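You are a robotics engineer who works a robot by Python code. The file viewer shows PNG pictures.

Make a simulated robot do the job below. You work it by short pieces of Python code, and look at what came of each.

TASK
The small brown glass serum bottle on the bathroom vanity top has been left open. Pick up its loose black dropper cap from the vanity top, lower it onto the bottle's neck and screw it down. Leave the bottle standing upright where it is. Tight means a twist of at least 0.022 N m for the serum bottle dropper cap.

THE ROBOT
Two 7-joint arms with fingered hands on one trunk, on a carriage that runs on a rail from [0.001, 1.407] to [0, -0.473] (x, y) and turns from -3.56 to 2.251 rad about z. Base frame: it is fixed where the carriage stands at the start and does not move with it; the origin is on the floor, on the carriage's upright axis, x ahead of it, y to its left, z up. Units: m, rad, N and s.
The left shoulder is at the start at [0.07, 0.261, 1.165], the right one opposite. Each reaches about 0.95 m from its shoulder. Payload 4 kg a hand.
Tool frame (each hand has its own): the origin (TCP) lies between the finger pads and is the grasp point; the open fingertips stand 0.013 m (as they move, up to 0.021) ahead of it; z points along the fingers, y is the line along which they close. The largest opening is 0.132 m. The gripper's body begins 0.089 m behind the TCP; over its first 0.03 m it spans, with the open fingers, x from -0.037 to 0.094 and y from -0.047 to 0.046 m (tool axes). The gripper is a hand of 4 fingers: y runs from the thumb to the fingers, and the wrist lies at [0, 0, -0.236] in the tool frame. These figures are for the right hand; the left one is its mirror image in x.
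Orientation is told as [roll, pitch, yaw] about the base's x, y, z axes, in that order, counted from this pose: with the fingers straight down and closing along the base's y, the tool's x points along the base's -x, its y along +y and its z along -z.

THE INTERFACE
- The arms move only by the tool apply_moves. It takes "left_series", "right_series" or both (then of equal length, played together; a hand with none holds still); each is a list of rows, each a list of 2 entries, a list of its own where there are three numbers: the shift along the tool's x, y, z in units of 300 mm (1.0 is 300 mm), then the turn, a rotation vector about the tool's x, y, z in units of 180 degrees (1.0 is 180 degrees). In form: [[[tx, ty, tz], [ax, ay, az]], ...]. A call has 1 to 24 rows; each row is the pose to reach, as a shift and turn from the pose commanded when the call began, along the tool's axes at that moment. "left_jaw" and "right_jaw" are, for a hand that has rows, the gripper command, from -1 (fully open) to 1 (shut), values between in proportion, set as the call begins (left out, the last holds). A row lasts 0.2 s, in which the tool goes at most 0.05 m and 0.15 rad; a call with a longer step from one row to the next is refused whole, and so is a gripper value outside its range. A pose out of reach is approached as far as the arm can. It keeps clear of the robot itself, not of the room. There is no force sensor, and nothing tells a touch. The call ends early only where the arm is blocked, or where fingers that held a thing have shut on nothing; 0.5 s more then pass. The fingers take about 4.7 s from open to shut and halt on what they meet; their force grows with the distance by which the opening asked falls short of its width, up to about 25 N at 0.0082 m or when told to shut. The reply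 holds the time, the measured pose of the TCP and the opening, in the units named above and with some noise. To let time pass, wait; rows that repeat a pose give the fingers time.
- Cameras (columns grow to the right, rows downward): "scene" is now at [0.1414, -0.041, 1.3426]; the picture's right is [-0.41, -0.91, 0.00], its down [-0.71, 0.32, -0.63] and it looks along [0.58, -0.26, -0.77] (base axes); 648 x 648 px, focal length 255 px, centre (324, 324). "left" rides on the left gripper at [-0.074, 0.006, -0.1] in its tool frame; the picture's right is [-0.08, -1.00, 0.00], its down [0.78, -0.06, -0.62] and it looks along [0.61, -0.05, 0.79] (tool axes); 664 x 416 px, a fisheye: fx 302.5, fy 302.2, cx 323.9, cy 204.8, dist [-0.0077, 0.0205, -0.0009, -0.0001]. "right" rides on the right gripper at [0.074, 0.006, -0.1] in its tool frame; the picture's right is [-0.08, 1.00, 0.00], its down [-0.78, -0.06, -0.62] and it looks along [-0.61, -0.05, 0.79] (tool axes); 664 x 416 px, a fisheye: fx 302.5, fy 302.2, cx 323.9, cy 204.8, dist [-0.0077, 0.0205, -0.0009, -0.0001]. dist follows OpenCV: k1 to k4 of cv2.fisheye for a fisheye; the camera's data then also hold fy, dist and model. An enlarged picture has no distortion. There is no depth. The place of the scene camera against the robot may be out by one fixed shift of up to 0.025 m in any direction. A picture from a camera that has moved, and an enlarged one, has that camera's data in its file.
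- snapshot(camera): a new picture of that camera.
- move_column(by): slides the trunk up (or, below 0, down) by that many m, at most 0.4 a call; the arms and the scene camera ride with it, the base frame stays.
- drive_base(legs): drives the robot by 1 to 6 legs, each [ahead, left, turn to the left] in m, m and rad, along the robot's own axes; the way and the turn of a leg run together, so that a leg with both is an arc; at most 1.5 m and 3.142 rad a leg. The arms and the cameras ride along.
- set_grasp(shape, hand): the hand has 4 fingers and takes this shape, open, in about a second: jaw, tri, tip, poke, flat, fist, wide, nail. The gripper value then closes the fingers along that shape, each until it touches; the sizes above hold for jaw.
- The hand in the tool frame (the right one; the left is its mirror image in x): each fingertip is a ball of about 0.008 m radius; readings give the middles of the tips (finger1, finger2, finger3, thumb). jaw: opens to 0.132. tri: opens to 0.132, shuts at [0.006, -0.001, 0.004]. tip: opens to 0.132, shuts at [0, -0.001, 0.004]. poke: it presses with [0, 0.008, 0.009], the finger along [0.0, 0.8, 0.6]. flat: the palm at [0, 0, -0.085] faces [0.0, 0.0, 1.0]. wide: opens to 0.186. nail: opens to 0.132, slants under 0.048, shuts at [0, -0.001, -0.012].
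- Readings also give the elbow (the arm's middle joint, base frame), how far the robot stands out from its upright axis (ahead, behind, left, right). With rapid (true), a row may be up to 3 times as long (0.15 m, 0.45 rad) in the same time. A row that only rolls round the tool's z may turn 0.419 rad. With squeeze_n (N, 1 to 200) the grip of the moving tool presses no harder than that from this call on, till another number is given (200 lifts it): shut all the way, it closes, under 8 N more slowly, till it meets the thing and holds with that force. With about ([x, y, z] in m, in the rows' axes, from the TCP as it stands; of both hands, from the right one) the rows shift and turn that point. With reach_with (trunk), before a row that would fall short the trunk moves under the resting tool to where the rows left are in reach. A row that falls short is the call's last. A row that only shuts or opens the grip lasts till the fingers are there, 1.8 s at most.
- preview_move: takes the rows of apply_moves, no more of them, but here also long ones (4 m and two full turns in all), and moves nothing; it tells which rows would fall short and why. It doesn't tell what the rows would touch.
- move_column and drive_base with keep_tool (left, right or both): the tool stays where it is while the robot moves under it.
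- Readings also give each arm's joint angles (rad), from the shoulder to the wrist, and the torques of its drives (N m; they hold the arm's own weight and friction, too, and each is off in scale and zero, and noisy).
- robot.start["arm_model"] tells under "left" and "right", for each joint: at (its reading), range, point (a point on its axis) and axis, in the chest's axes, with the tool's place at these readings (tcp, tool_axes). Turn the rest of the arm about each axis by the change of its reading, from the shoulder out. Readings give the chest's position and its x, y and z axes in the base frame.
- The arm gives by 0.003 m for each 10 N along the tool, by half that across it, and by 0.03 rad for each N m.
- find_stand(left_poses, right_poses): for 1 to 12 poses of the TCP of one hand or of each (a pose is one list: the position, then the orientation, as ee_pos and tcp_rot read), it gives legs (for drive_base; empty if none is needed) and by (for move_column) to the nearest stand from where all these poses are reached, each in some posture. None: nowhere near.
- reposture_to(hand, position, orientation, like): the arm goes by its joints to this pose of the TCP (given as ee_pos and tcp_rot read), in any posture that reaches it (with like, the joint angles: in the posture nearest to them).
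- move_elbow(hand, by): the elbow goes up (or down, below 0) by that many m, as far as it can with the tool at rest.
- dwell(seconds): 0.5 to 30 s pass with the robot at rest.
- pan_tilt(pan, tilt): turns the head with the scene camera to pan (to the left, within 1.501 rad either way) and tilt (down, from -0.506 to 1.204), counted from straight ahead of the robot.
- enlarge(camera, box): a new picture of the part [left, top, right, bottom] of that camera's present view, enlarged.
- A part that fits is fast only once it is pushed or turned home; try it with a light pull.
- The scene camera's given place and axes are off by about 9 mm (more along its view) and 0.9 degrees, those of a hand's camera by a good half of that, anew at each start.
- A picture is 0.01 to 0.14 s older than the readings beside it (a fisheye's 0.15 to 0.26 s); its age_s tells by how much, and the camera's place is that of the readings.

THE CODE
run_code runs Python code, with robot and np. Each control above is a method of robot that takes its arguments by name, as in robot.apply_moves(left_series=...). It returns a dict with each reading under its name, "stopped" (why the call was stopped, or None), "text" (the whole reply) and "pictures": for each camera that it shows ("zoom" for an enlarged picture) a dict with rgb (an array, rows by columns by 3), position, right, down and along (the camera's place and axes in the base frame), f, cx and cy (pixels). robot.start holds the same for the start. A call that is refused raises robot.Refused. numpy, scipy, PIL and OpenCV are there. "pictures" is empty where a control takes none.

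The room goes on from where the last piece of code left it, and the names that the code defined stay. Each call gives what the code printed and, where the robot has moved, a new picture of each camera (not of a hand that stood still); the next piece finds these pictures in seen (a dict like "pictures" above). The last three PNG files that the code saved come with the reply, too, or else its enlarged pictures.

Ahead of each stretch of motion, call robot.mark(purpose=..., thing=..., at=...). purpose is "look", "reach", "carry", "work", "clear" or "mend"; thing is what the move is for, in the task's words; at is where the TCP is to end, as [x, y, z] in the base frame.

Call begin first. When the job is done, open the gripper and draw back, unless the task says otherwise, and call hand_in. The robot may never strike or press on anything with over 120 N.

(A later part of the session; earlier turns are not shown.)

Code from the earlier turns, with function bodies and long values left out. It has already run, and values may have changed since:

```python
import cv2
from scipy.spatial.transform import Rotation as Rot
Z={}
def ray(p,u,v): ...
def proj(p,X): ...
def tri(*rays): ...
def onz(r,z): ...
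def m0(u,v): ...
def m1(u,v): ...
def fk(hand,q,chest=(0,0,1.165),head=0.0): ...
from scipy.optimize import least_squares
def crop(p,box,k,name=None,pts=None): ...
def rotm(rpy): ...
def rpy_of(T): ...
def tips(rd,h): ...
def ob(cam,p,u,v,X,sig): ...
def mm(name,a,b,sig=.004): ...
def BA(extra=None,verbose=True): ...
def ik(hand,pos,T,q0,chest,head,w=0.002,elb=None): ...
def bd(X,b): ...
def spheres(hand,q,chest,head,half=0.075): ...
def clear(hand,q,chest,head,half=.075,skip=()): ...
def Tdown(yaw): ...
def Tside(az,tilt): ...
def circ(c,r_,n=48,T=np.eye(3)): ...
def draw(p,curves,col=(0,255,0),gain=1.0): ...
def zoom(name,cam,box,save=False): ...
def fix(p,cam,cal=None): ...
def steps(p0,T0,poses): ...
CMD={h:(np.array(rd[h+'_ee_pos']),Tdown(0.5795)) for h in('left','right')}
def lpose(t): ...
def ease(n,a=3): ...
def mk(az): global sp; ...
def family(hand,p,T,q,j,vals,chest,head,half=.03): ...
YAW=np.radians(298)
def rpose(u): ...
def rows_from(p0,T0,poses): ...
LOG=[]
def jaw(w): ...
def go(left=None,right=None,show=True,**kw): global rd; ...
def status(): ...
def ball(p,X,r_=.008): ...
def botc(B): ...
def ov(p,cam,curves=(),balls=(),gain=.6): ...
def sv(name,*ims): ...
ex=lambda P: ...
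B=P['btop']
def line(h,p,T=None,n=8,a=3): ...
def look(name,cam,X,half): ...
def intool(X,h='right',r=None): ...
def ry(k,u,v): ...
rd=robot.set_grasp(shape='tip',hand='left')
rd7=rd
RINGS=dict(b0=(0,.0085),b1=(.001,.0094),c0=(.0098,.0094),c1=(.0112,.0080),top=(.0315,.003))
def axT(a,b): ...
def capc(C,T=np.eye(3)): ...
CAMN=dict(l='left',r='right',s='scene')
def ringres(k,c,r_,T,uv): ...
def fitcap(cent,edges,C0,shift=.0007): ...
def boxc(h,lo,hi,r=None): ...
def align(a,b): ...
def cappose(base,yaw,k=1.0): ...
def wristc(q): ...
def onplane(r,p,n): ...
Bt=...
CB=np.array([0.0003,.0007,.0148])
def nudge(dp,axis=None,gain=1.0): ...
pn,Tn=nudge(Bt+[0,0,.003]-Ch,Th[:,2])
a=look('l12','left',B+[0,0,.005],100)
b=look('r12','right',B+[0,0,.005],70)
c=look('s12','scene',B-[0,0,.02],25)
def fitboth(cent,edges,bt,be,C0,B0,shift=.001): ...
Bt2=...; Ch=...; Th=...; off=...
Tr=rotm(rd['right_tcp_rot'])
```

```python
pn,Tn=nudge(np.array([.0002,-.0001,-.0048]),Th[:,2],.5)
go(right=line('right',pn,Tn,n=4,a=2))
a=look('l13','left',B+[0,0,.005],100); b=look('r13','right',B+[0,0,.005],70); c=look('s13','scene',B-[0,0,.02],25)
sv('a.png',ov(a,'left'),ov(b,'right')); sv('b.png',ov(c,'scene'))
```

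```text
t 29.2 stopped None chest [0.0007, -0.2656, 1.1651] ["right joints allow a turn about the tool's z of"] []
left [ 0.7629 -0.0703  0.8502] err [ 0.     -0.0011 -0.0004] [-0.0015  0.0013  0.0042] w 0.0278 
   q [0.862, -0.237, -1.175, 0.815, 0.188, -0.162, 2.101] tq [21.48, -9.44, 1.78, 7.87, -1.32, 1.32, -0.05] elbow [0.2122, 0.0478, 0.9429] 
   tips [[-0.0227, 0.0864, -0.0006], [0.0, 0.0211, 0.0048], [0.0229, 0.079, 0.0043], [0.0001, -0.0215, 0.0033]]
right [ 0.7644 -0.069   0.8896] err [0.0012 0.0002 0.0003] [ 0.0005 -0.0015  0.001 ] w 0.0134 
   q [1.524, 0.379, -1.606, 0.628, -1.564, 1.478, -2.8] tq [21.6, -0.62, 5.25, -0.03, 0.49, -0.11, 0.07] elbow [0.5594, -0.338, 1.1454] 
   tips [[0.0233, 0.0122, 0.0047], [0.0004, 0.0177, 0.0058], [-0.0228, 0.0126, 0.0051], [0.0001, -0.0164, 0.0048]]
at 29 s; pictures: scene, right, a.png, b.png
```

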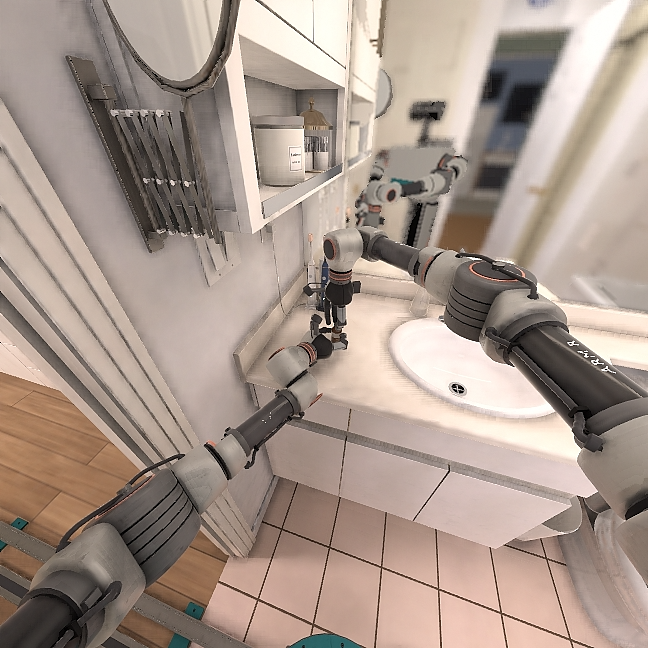

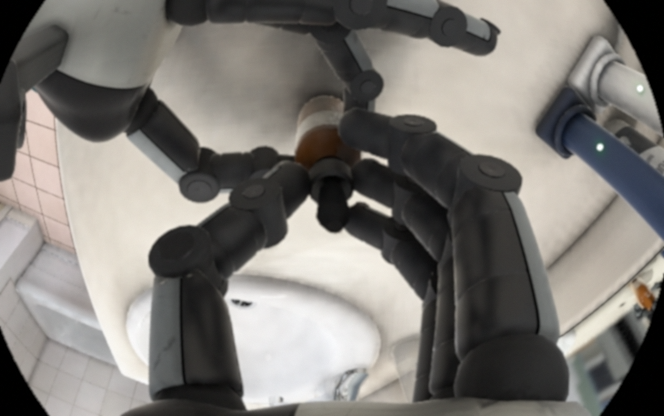

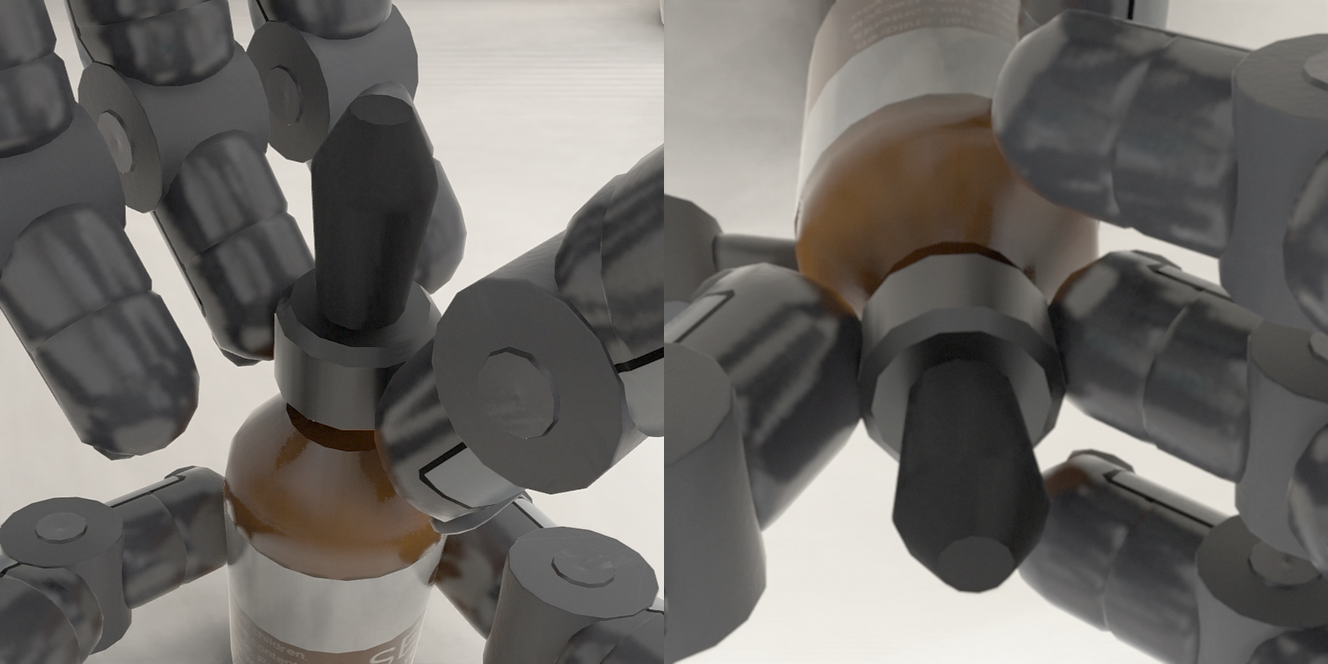

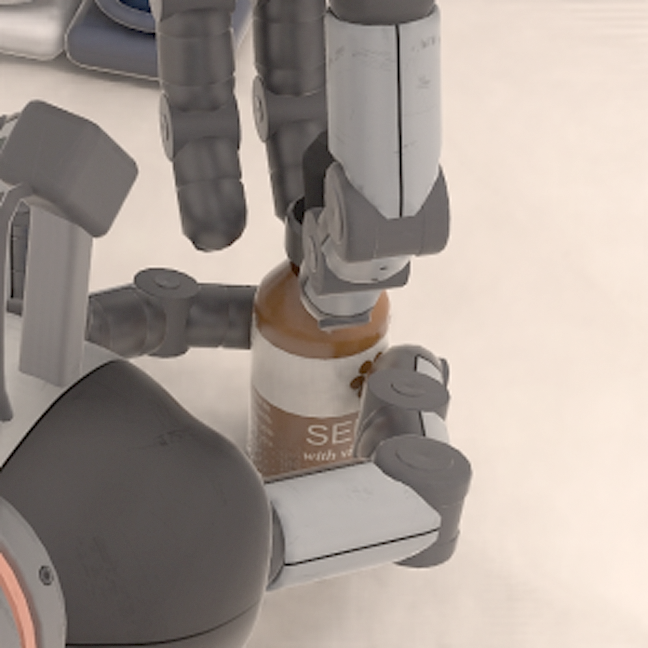

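```python
CB=np.array([0.0003,.0003,.005])
p,T=CMD['right']; AXP=p+T@CB; yaw=YAW
tiltv=Rot.from_matrix(T@Tdown(yaw).T).as_rotvec(); print(AXP,tiltv)
def twist(deg,dz,n,tv=np.zeros(3),dxy=(0,0),a=3):
    global yaw,AXP
    ps=[]
    for u in ease(n,a):
        T=Rot.from_rotvec(tv*(1-u)).as_matrix()@Tdown(yaw-np.radians(deg)*u)
        ps.append((AXP+np.array([dxy[0],dxy[1],-dz])*u-T@CB,T))
    yaw-=np.radians(deg); AXP=AXP+np.array([dxy[0],dxy[1],-dz]); return ps
robot.mark(purpose='work',thing='black dropper cap',at=[float(p[0]),float(p[1]),float(p[2]-.004)])
ps=twist(105,.001,15,tiltv); print(steps(*CMD['right'],ps).max(0))
go(right=ps)
def views(n):
    a=zoom('l%d'%n,'left',[230,35,430,235]); b=zoom('r%d'%n,'right',[260,100,400,240]); c=zoom('s%d'%n,'scene',[312,306,362,356])
    sv('a.png',ov(a,'left'),ov(b,'right')); sv('b.png',ov(c,'scene'))
views(14)
```

```text
[ 0.7635 -0.0688  0.8843] [ 0.0123 -0.0246  0.0001]
[0.0001 0.141 ]
t 32.5 stopped None chest [0.0008, -0.2655, 1.1651] ["right joints allow a turn about the tool's z of"] []
left [ 0.7626 -0.0703  0.8504] err [-0.0003 -0.0011 -0.0002] [-0.0008  0.0011  0.0031] w 0.0278 
   q [0.86, -0.236, -1.175, 0.819, 0.187, -0.164, 2.101] tq [21.39, -7.77, 2.32, 8.01, -1.38, 1.04, 0.06] elbow [0.2122, 0.0478, 0.9429] 
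   tips [[-0.0227, 0.0864, -0.0006], [0.0, 0.0211, 0.0048], [0.0229, 0.079, 0.0043], [0.0001, -0.0215, 0.0033]]
right [ 0.7649 -0.069   0.888 ] err [ 0.0018 -0.0005 -0.0003] [ 0.001   0.0002 -0.0003] w 0.0134 
   q [1.518, 0.346, -1.599, 0.557, -1.559, 1.504, -1.007] tq [22.16, 0.09, 4.85, 0.22, 0.48, 0.31, 0.04] elbow [0.5573, -0.3292, 1.1454] 
   tips [[0.0233, 0.0122, 0.0047], [0.0004, 0.0177, 0.0058], [-0.0228, 0.0126, 0.0051], [0.0001, -0.0164, 0.0048]]
at 33 s; pictures: scene, right, a.png, b.png
```

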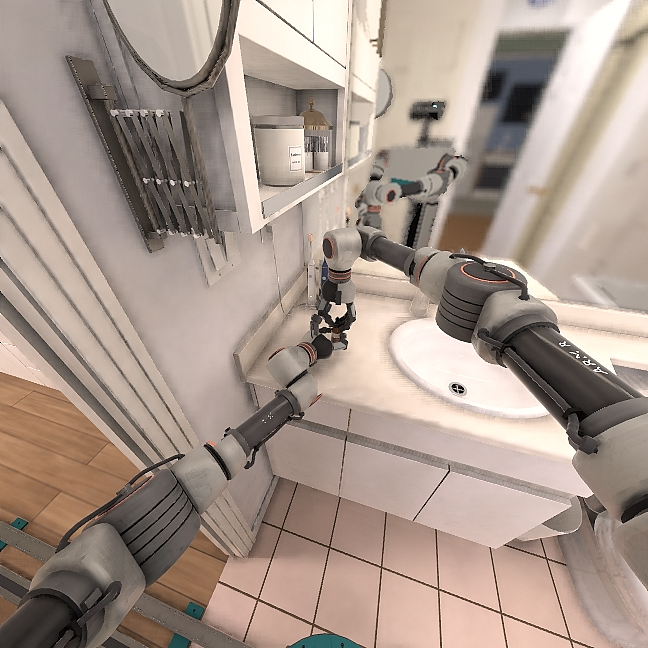

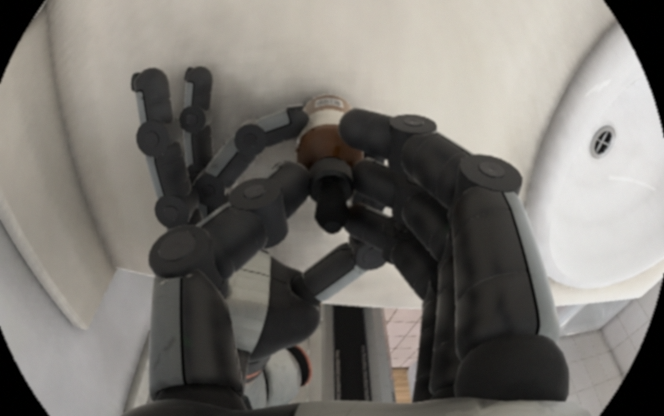

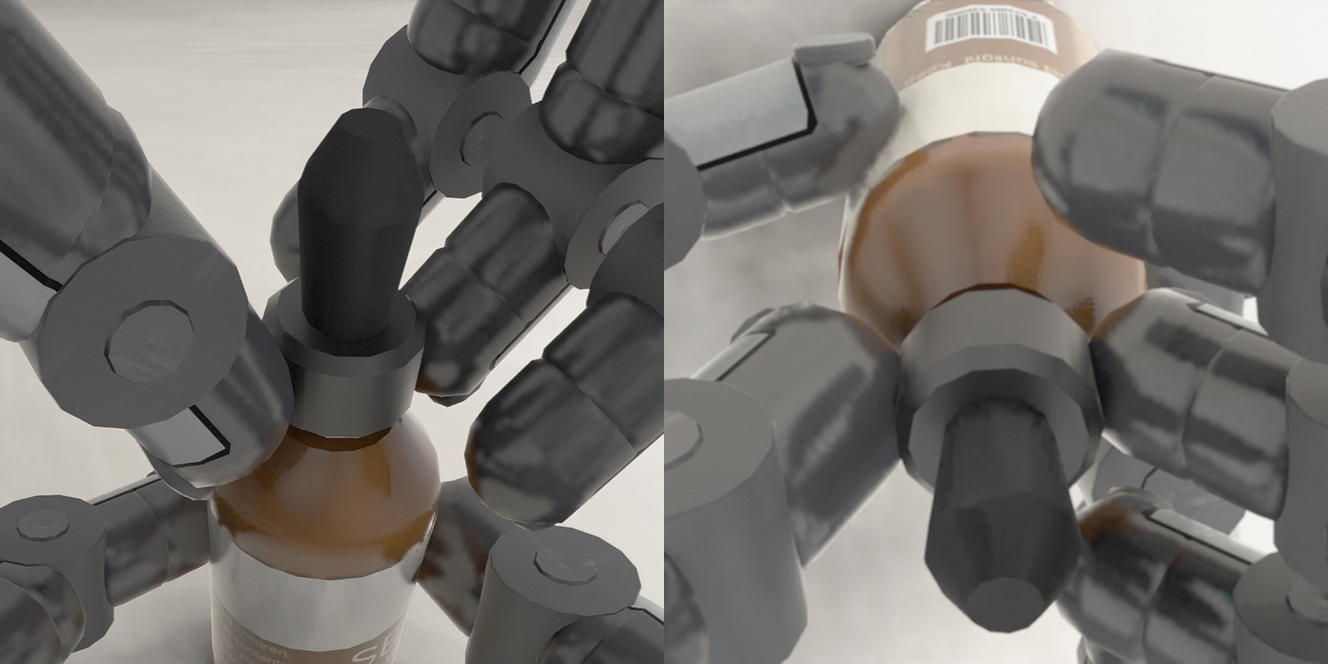

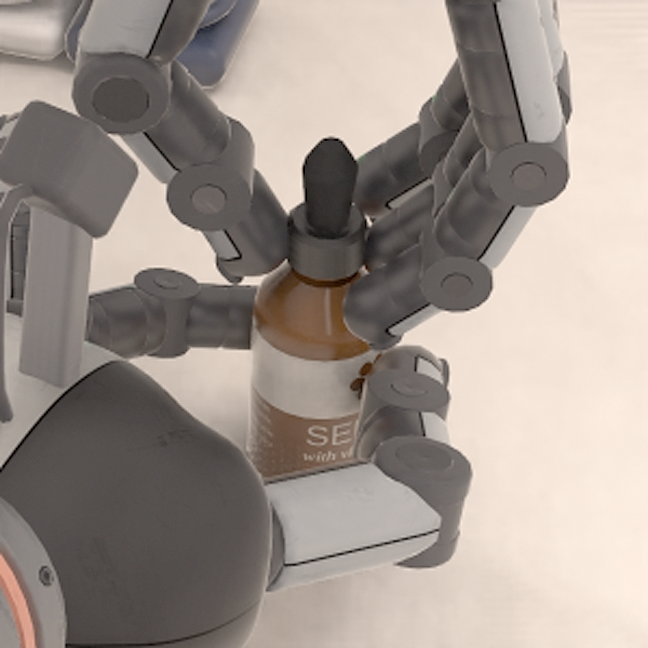

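```python
CB=np.array([0,0,.005]); AXP=CMD['right'][0]+CMD['right'][1]@CB
ps=twist(160,.0021,22,dxy=(0,-.0004)); print(steps(*CMD['right'],ps).max(0))
go(right=ps); views(15)
a=zoom('s15w','scene',[285,270,385,370]); sv('b.png',ov(Z['s15'],'scene'),a['rgb'])
print(rd["right joints allow a turn about the tool's z of"])
```

```text
[0.0001 0.1396]
t 37.4 stopped None chest [0.0006, -0.2656, 1.1651] ["right joints allow a turn about the tool's z of"] []
left [ 0.7632 -0.0696  0.851 ] err [ 0.0003 -0.0004  0.0004] [-0.0026 -0.0005  0.0033] w 0.0276 
   q [0.862, -0.234, -1.176, 0.819, 0.19, -0.164, 2.103] tq [20.85, -9.89, 1.3, 8.17, -1.33, 1.33, -0.01] elbow [0.2102, 0.0504, 0.9419] 
   tips [[-0.0227, 0.0864, -0.0006], [0.0, 0.0211, 0.0048], [0.0229, 0.079, 0.0043], [0.0, -0.0234, 0.0033]]
right [ 0.7631 -0.0703  0.8873] err [-0.     -0.0014  0.0011] [-0.0028 -0.003  -0.002 ] w 0.0135 
   q [1.515, 0.347, -1.593, 0.564, -1.567, 1.504, 1.792] tq [22.29, -2.28, 5.5, 0.99, 0.93, 0.02, 0.09] elbow [0.5596, -0.3261, 1.1427] 
   tips [[0.0233, 0.0122, 0.0047], [0.0001, 0.0157, 0.006], [-0.0228, 0.0126, 0.0051], [0.0001, -0.0167, 0.005]]
[1.222, -4.712]
at 37 s; pictures: scene, right, a.png, b.png
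```

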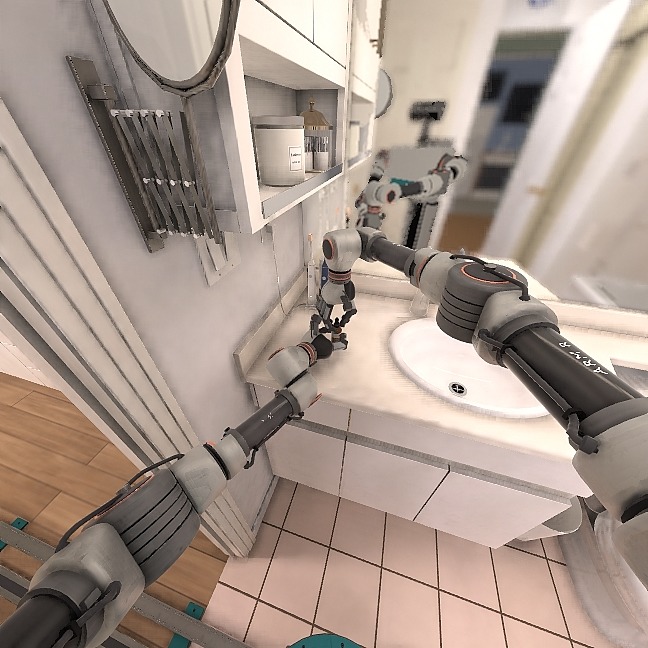

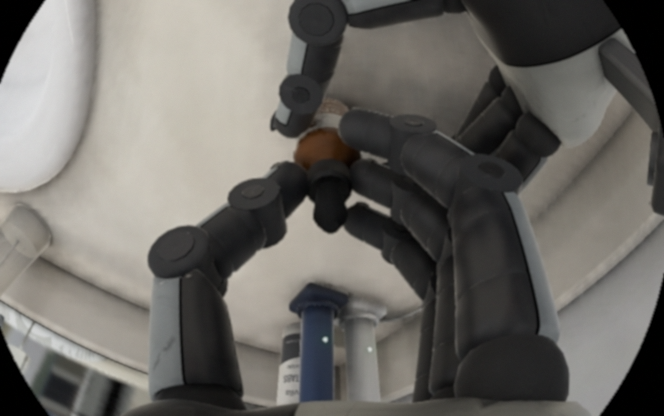

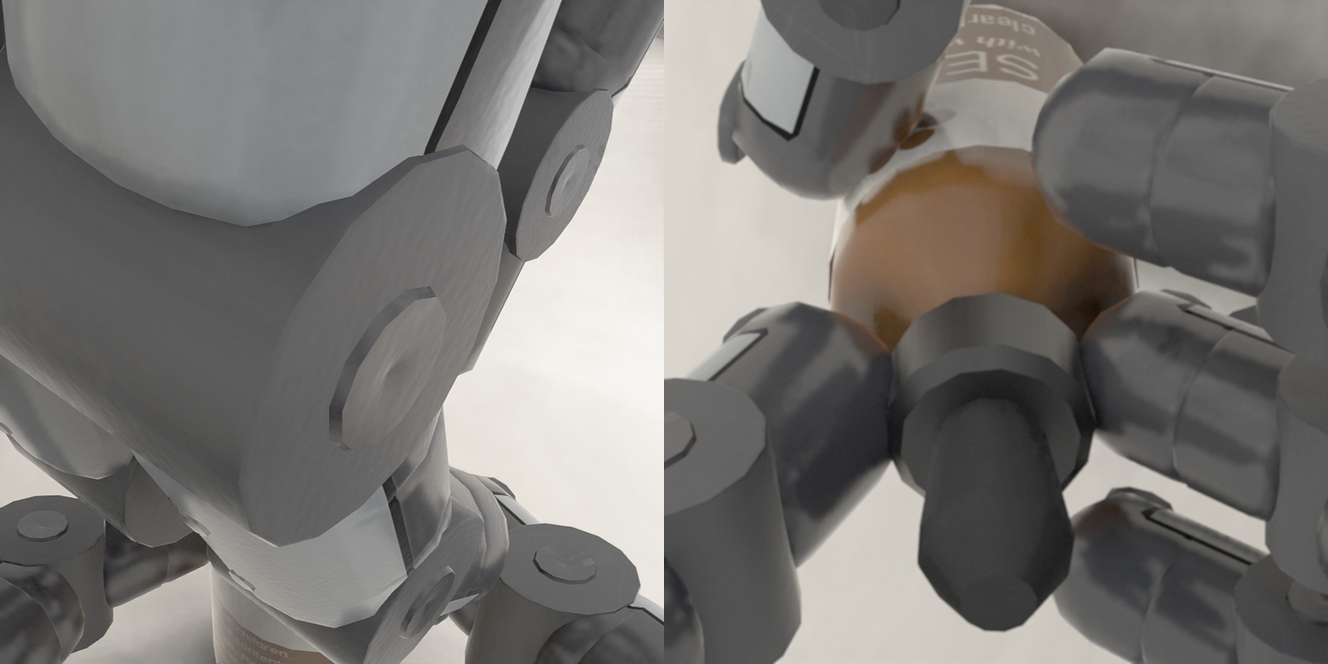

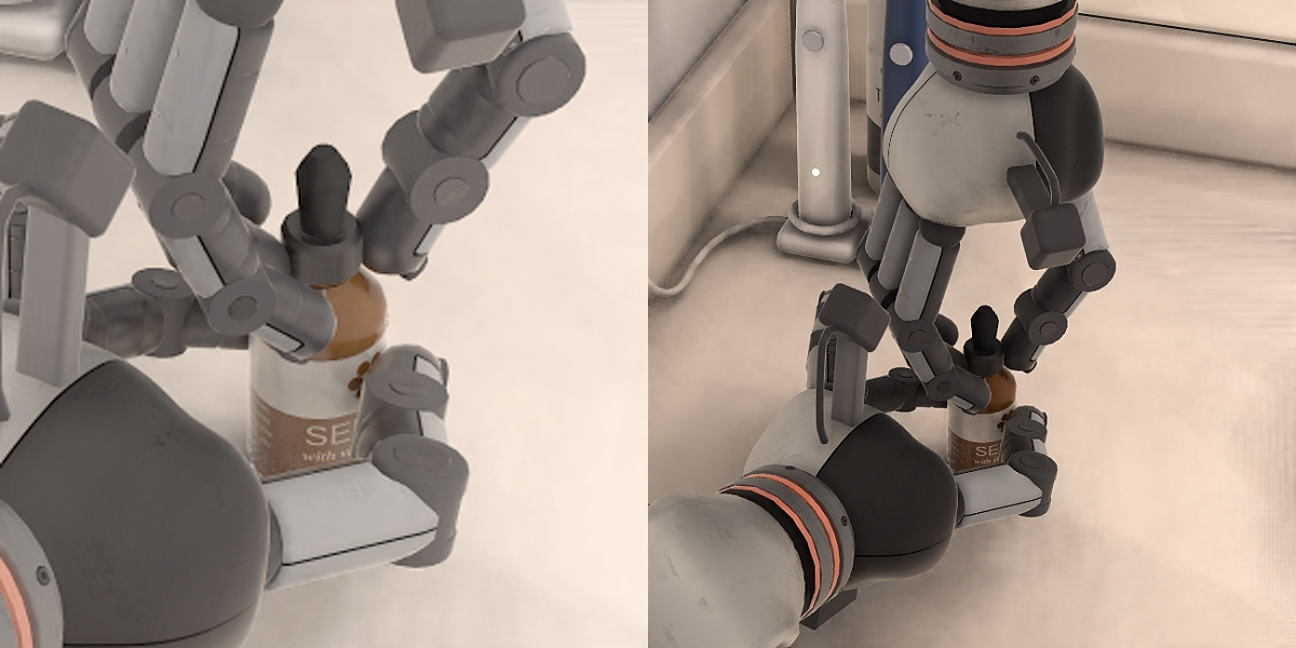

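```python
def camhouse(h,lo=(-.014,-.014,-.036),hi=(.014,.014,-.012)):
    sx=1 if h=='right' else -1
    p=np.array(rd[h+'_ee_pos']);T=rotm(rd[h+'_tcp_rot']); M=np.array([[-.08*1,sx,0],[-.78*sx,-.06,-.62],[-.61*sx,-.05,.79]]).T
    return p,T,M
for h,uvs in(('right',[(385,268),(434,256),(378,243),(438,236),(400,206)]),('left',[(170,305),(193,284),(240,316),(222,350),(185,328)])):
    p,T,M=camhouse(h)
    for uv in uvs:
        print(h,uv,[ (intool(X,h).round(3).tolist(),round(X[2],3)) for X in [onplane(ry('s15w',*uv),p+T[:,1]*y,T[:,1]) for y in(-.007,.019)]])
for uv in [(122,292),(83,243),(113,213),(156,270)]:
    p=np.array(rd7['right_ee_pos']);T=rotm(rd7['right_tcp_rot']); print(uv,[intool(onplane(ry('s8',*uv),p+T[:,1]*y,T[:,1]),r=rd7) for y in(-.007,.019)])
```

```text
right (385, 268) [([0.033, -0.007, -0.068], np.float64(0.955)), ([0.096, 0.019, -0.116], np.float64(1.003))]
right (434, 256) [([0.081, -0.007, -0.106], np.float64(0.993)), ([0.138, 0.019, -0.15], np.float64(1.037))]
right (378, 243) [([0.024, -0.007, -0.074], np.float64(0.961)), ([0.087, 0.019, -0.121], np.float64(1.009))]
right (438, 236) [([0.083, -0.007, -0.117], np.float64(1.004)), ([0.14, 0.019, -0.159], np.float64(1.046))]
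right (400, 206) [([0.044, -0.007, -0.106], np.float64(0.993)), ([0.106, 0.019, -0.149], np.float64(1.036))]
left (170, 305) [([-0.109, -0.007, -0.17], np.float64(1.0)), ([-0.087, 0.019, -0.127], np.float64(0.967))]
left (193, 284) [([-0.113, -0.007, -0.156], np.float64(1.0)), ([-0.091, 0.019, -0.112], np.float64(0.968))]
left (240, 316) [([-0.088, -0.007, -0.117], np.float64(0.966)), ([-0.064, 0.019, -0.07], np.float64(0.931))]
left (222, 350) [([-0.077, -0.007, -0.127], np.float64(0.958)), ([-0.051, 0.019, -0.081], np.float64(0.921))]
left (185, 328) [([-0.096, -0.007, -0.157], np.float64(0.984)), ([-0.072, 0.019, -0.113], np.float64(0.95))]
(122, 292) [array([ 0.0845, -0.007 , -0.1108]), array([ 0.0798,  0.019 , -0.0924])]
(83, 243) [array([ 0.0989, -0.007 , -0.1347]), array([ 0.095 ,  0.019 , -0.1177])]
(113, 213) [array([ 0.0876, -0.007 , -0.1463]), array([ 0.083 ,  0.019 , -0.1299])]
(156, 270) [array([ 0.0714, -0.007 , -0.1192]), array([ 0.0659,  0.019 , -0.1012])]
at 37 s; pictures: none, as the robot has not moved
```

```python
ps=twist(45,.0005,8,dxy=(0,-.0006)); print(steps(*CMD['right'],ps).max(0))
go(right=ps); views(16)
sv('c.png',*[ov(Z[k],'right',gain=.45)[270:650,170:490] for k in('r14','r15','r16')])
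```

```text
[0.0001 0.1309]
t 39.3 stopped None chest [0.0011, -0.2655, 1.1651] ["right joints allow a turn about the tool's z of"] []
left [ 0.7633 -0.0692  0.8503] err [ 0.0004  0.     -0.0003] [-0.0025  0.0005  0.0033] w 0.0276 
   q [0.864, -0.236, -1.178, 0.815, 0.192, -0.162, 2.103] tq [20.81, -9.47, 1.55, 7.37, -1.29, 1.03, 0.02] elbow [0.2119, 0.0489, 0.9442] 
   tips [[-0.0227, 0.0864, -0.0006], [0.0, 0.0211, 0.0048], [0.0229, 0.079, 0.0043], [0.0, -0.0234, 0.0033]]
right [ 0.7632 -0.0702  0.8858] err [ 0.0001 -0.0007  0.0001] [-0.0002 -0.001   0.0034] w 0.0134 
   q [1.513, 0.351, -1.59, 0.567, -1.569, 1.503, 2.573] tq [23.93, -0.58, 5.47, 0.32, 0.7, -0.12, 0.1] elbow [0.5562, -0.3318, 1.1434] 
   tips [[0.0233, 0.0122, 0.0047], [0.0001, 0.0157, 0.006], [-0.0228, 0.0126, 0.0051], [0.0001, -0.0167, 0.005]]
at 39 s; pictures: scene, right, a.png, b.png, c.png
```

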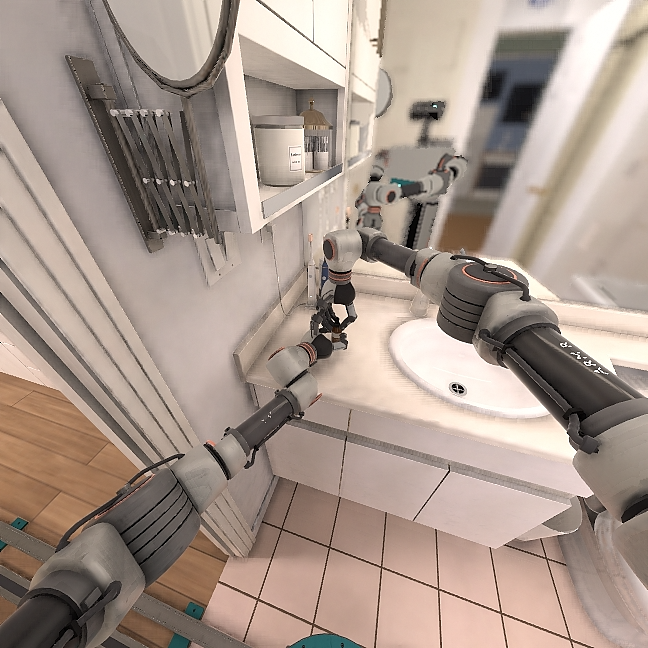

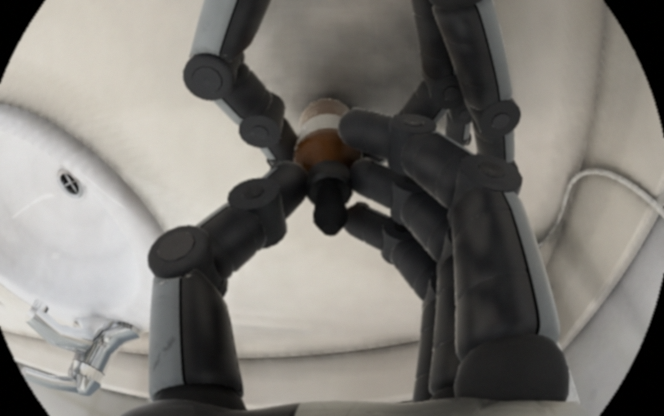

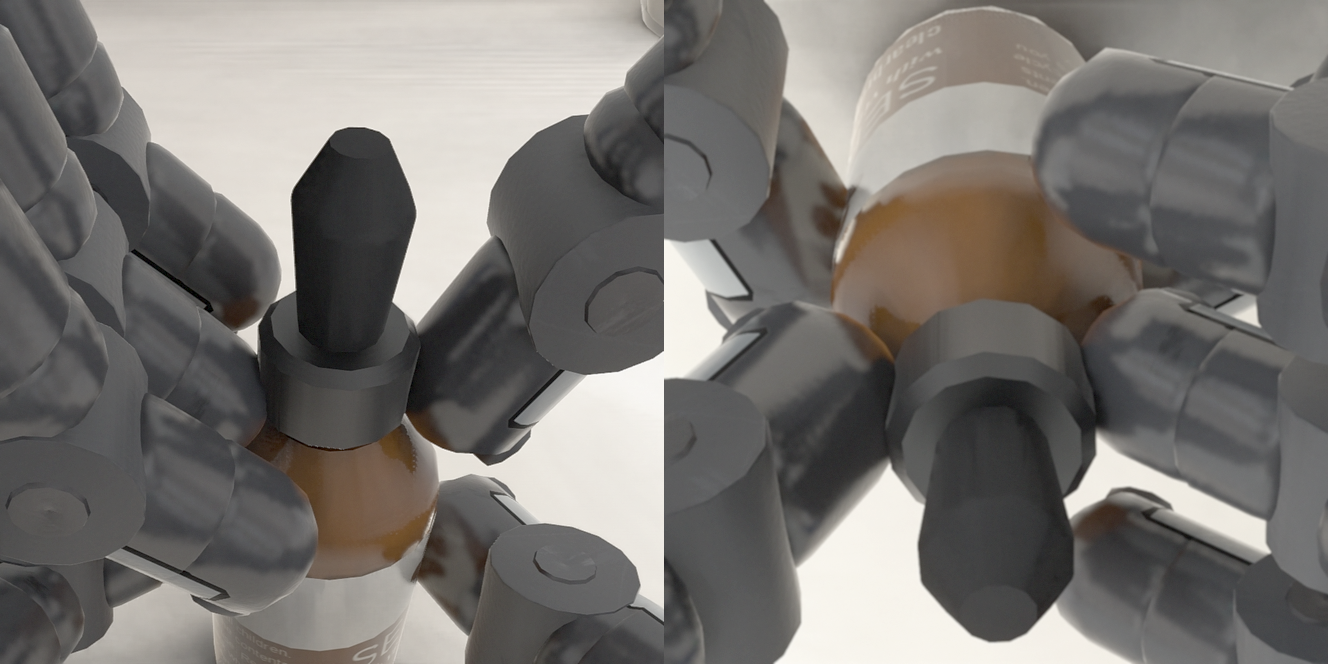

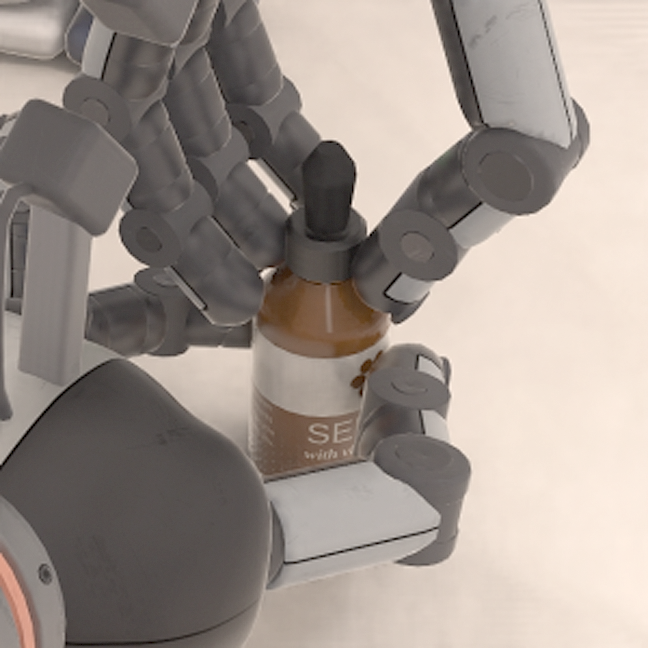

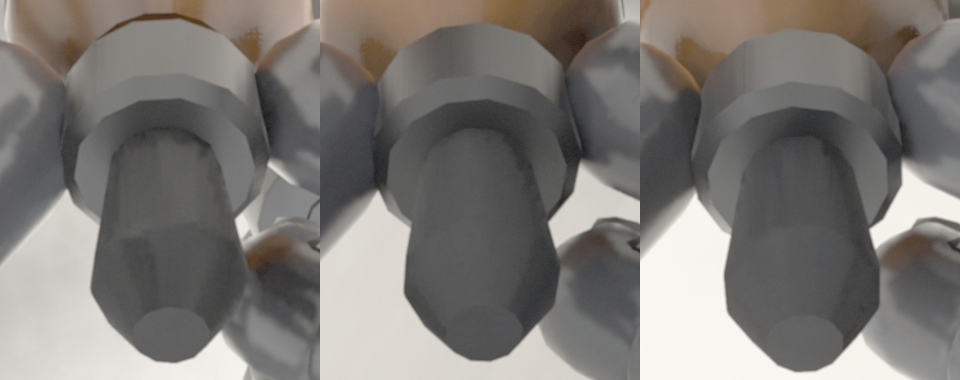

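```python
ims=[]
for k in('l13','l14','l16'):
    im=ov(Z[k],'left',gain=.5)[280:480,240:460]; ims.append(cv2.resize(im,None,fx=2.5,fy=2.5,interpolation=cv2.INTER_CUBIC))
sv('a.png',*ims)
a=zoom('l16z','left',[298,112,368,182]); b=zoom('r16z','right',[298,155,362,219])
sv('b.png',ov(a,'left',gain=.5),ov(b,'right',gain=.5))
for r_ in LOG: print(r_['time_s'],r_['right_joint torques'],r_['left_joint torques'])
```

```text
9.1 [17.9, -2.32, 8.51, -0.58, 0.7, 0.07, 0.17] [7.93, 4.32, 2.62, 7.75, -1.52, 0.76, 0.01]
13.0 [20.42, -0.12, 8.32, 0.59, 0.7, -0.1, 0.15] [12.71, -3.7, 3.35, 7.98, -1.5, 1.01, 0.01]
16.5 [19.98, -0.26, 8.56, 0.38, 0.65, -0.09, 0.06] [12.79, -3.35, 3.06, 8.43, -1.5, 0.94, 0.03]
17.5 [20.03, 0.56, 8.3, 0.33, 0.63, -0.07, 0.06] [12.72, -3.24, 2.88, 8.3, -1.47, 0.95, 0.03]
20.4 [21.38, -0.07, 8.06, 0.06, 0.54, -0.02, 0.18] [13.02, -2.91, 3.0, 8.26, -1.49, 0.95, 0.04]
23.7 [23.55, 0.2, 5.72, 0.13, 0.62, -0.15, 0.13] [18.99, -7.77, 2.8, 8.16, -1.46, 0.91, 0.03]
25.3 [23.48, -0.64, 6.17, 0.03, 0.65, -0.1, 0.05] [20.13, -7.97, 1.85, 7.71, -1.41, 0.93, 0.05]
26.7 [23.49, -0.54, 6.24, 0.0, 0.66, -0.14, 0.07] [20.5, -8.7, 1.78, 8.18, -1.39, 1.07, 0.01]
28.2 [22.16, -0.7, 5.5, 0.42, 0.65, -0.2, 0.14] [20.78, -9.85, 1.45, 7.79, -1.35, 1.24, 0.0]
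29.2 [21.6, -0.62, 5.25, -0.03, 0.49, -0.11, 0.07] [21.48, -9.44, 1.78, 7.87, -1.32, 1.32, -0.05]
32.5 [22.16, 0.09, 4.85, 0.22, 0.48, 0.31, 0.04] [21.39, -7.77, 2.32, 8.01, -1.38, 1.04, 0.06]
37.4 [22.29, -2.28, 5.5, 0.99, 0.93, 0.02, 0.09] [20.85, -9.89, 1.3, 8.17, -1.33, 1.33, -0.01]
39.3 [23.93, -0.58, 5.47, 0.32, 0.7, -0.12, 0.1] [20.81, -9.47, 1.55, 7.37, -1.29, 1.03, 0.02]
at 39 s; pictures: a.png, b.png
```

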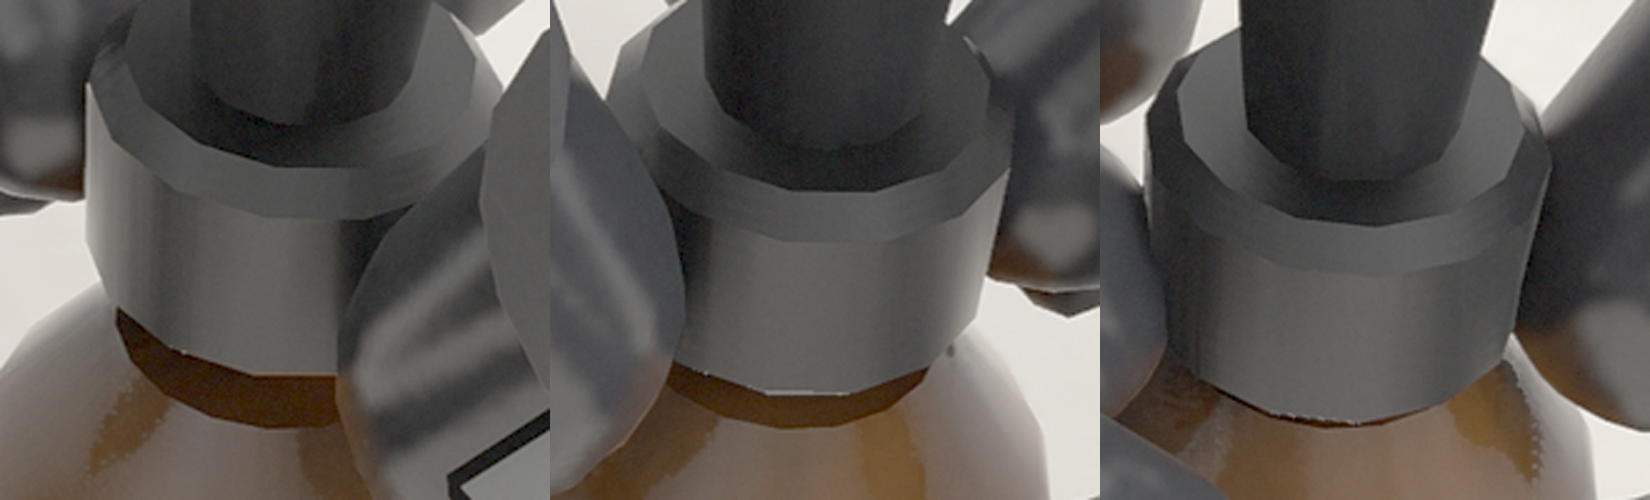

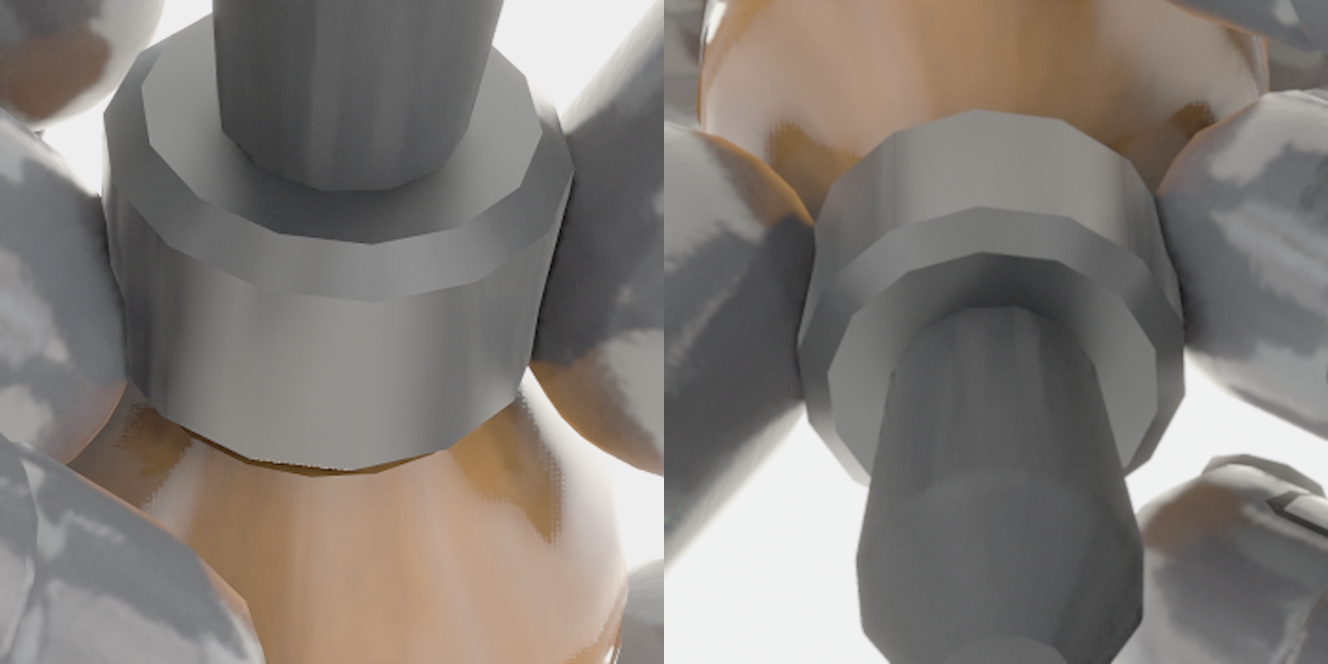

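```python
T=CMD['right'][1]; AXP=AXP-T[:,1]*.0006
hold=(AXP-T@CB,T)
ps=[hold]*3+twist(20,.0001,5,a=2)
go(right=ps,right_jaw=1.0,squeeze_n=18); views(17)
a=zoom('l17z','left',[298,112,368,182]); b=zoom('r17z','right',[298,155,362,219])
sv('c.png',ov(a,'left',gain=.5),ov(b,'right',gain=.5))
```

```text
t 41.4 stopped None chest [0.001, -0.2655, 1.1651] ["right joints allow a turn about the tool's z of"] []
left [ 0.7633 -0.0691  0.8504] err [ 0.0004  0.0001 -0.0002] [-0.0037  0.0009 -0.0015] w 0.0276 
   q [0.866, -0.234, -1.182, 0.817, 0.197, -0.161, 2.103] tq [20.07, -8.74, 1.02, 7.57, -1.23, 1.0, 0.0] elbow [0.2119, 0.0489, 0.9442] 
   tips [[-0.0227, 0.0864, -0.0006], [0.0, 0.0211, 0.0048], [0.0229, 0.079, 0.0043], [-0.0008, -0.0221, 0.003]]
right [ 0.7636 -0.0718  0.8861] err [ 0.0006 -0.0017  0.0005] [-0.0011 -0.0017  0.0055] w 0.0111 
   q [1.511, 0.356, -1.59, 0.574, -1.569, 1.503, 2.923] tq [24.25, -0.37, 6.04, 0.56, 0.73, -0.27, 0.16] elbow [0.5561, -0.3295, 1.142] 
   tips [[0.0237, 0.0073, 0.0029], [0.0004, 0.0181, 0.0061], [-0.023, 0.0069, 0.0022], [-0.0008, -0.0124, 0.0029]]
at 41 s; pictures: scene, right, a.png, b.png, c.png
```

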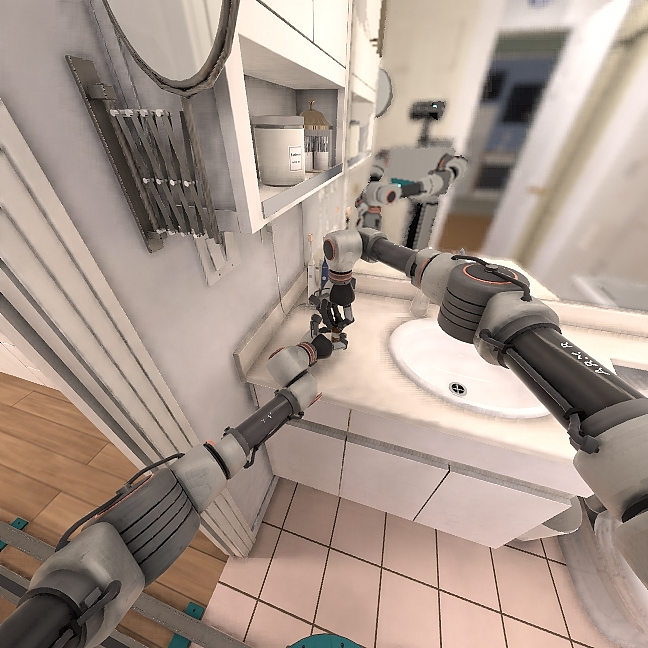

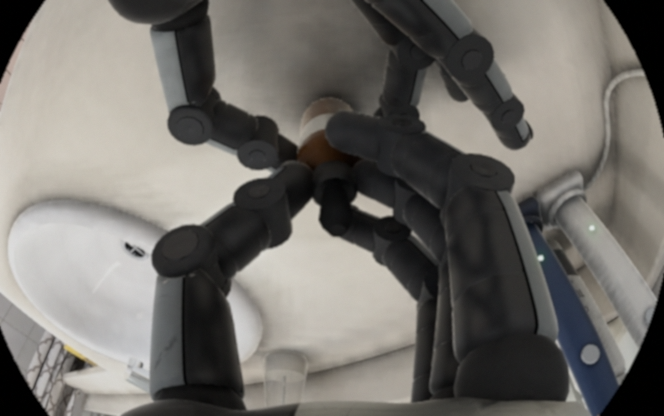

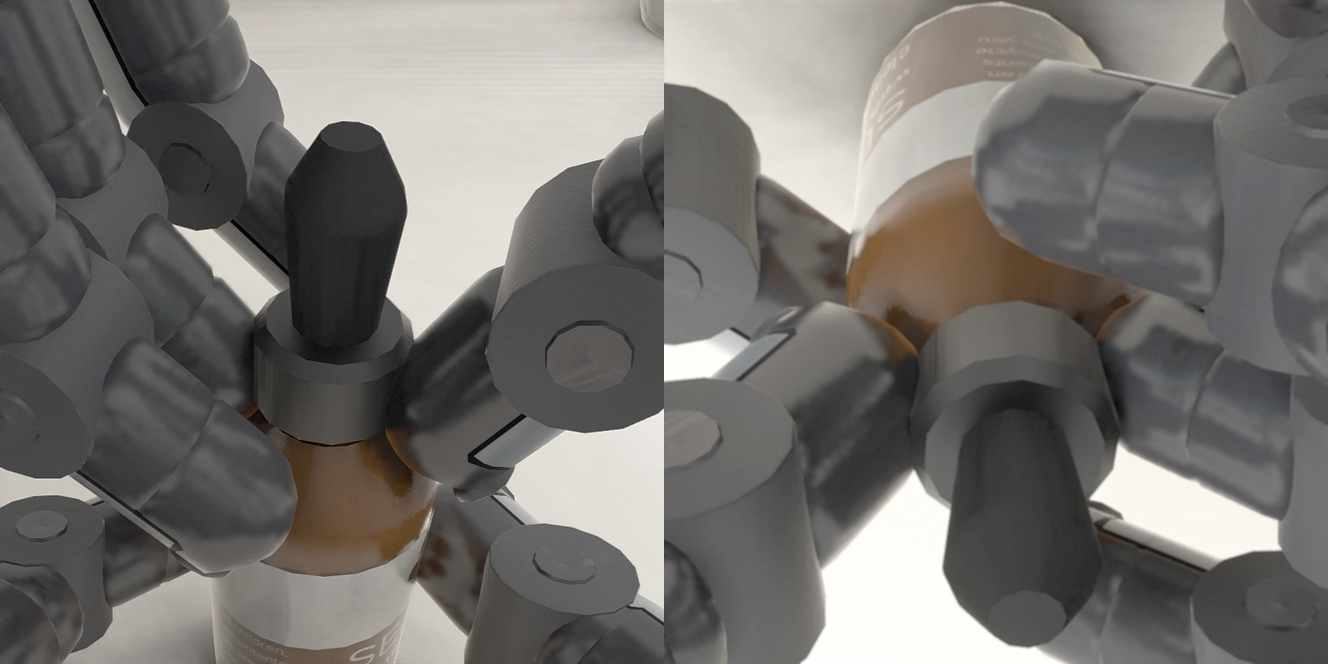

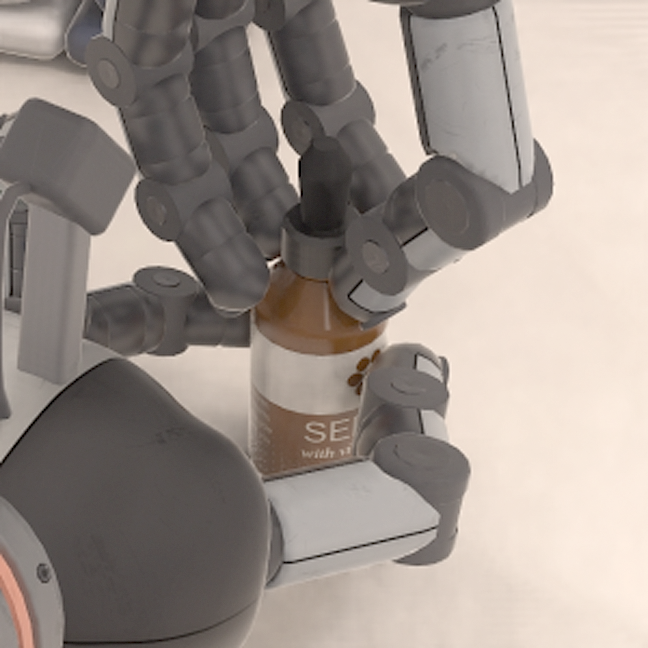

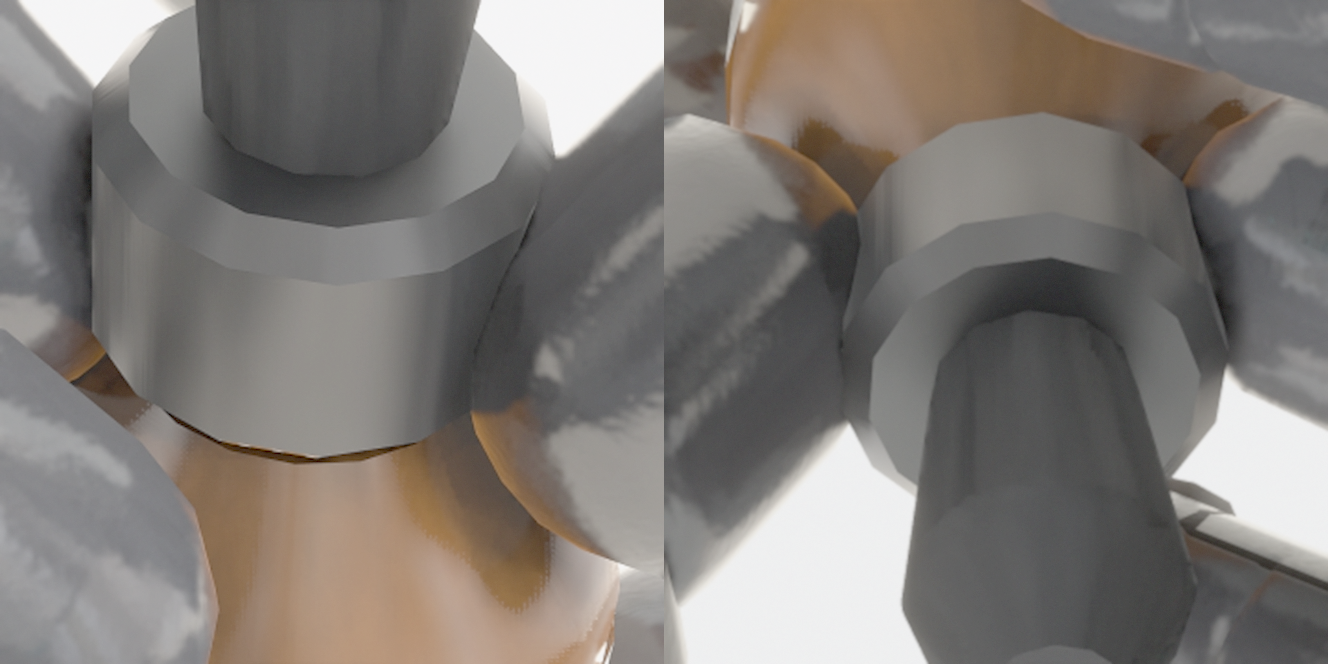

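```python
H=[]
for i in range(6):
    rd=robot.dwell(seconds=.5)
    H.append([rd['right_joint torques'][6],rd['right_joint angles'][6],Rot.from_matrix(rotm(rd['right_tcp_rot'])@CMD['right'][1].T).as_rotvec()[2],rd['right_gripper_width']])
H=np.array(H); print(H,H.mean(0)); status()
a=zoom('l18z','left',[298,112,368,182]); b=zoom('r18z','right',[298,155,362,219])
sv('c.png',ov(a,'left',gain=.5),ov(b,'right',gain=.5))
```

```text
[[0.25   2.927  0.0005 0.0094]
 [0.16   2.929  0.0005 0.0094]
 [0.15   2.929  0.0005 0.0094]
 [0.22   2.929  0.0005 0.0094]
 [0.23   2.929  0.0005 0.0094]
 [0.21   2.929  0.0005 0.0089]] [0.2033 2.9287 0.0005 0.0093]
t 44.5 stopped None chest [0.0009, -0.2656, 1.1651] [] []
left [ 0.7632 -0.0691  0.8505] err [ 0.0003  0.0001 -0.0001] [-0.0048  0.0002 -0.0004] w 0.0274 
   q [0.866, -0.234, -1.182, 0.817, 0.197, -0.161, 2.103] tq [18.94, -9.18, 0.96, 7.63, -1.35, 0.9, -0.07] elbow [0.2119, 0.0489, 0.9442] 
   tips [[-0.0227, 0.0864, -0.0006], [0.0, 0.0214, 0.0045], [0.0229, 0.079, 0.0043], [-0.0008, -0.0221, 0.003]]
right [ 0.7647 -0.0716  0.8854] err [ 0.0017 -0.0015 -0.0002] [ 0.0012 -0.0019  0.0005] w 0.0089 
   q [1.511, 0.354, -1.588, 0.572, -1.569, 1.501, 2.929] tq [24.37, -0.8, 5.93, 0.3, 0.77, -0.35, 0.21] elbow [0.5561, -0.3295, 1.142] 
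   tips [[0.0234, 0.003, 0.0019], [0.0004, 0.0181, 0.0061], [-0.0233, 0.0038, 0.0024], [-0.0008, -0.0124, 0.0029]]
at 44 s; pictures: scene, c.png
```

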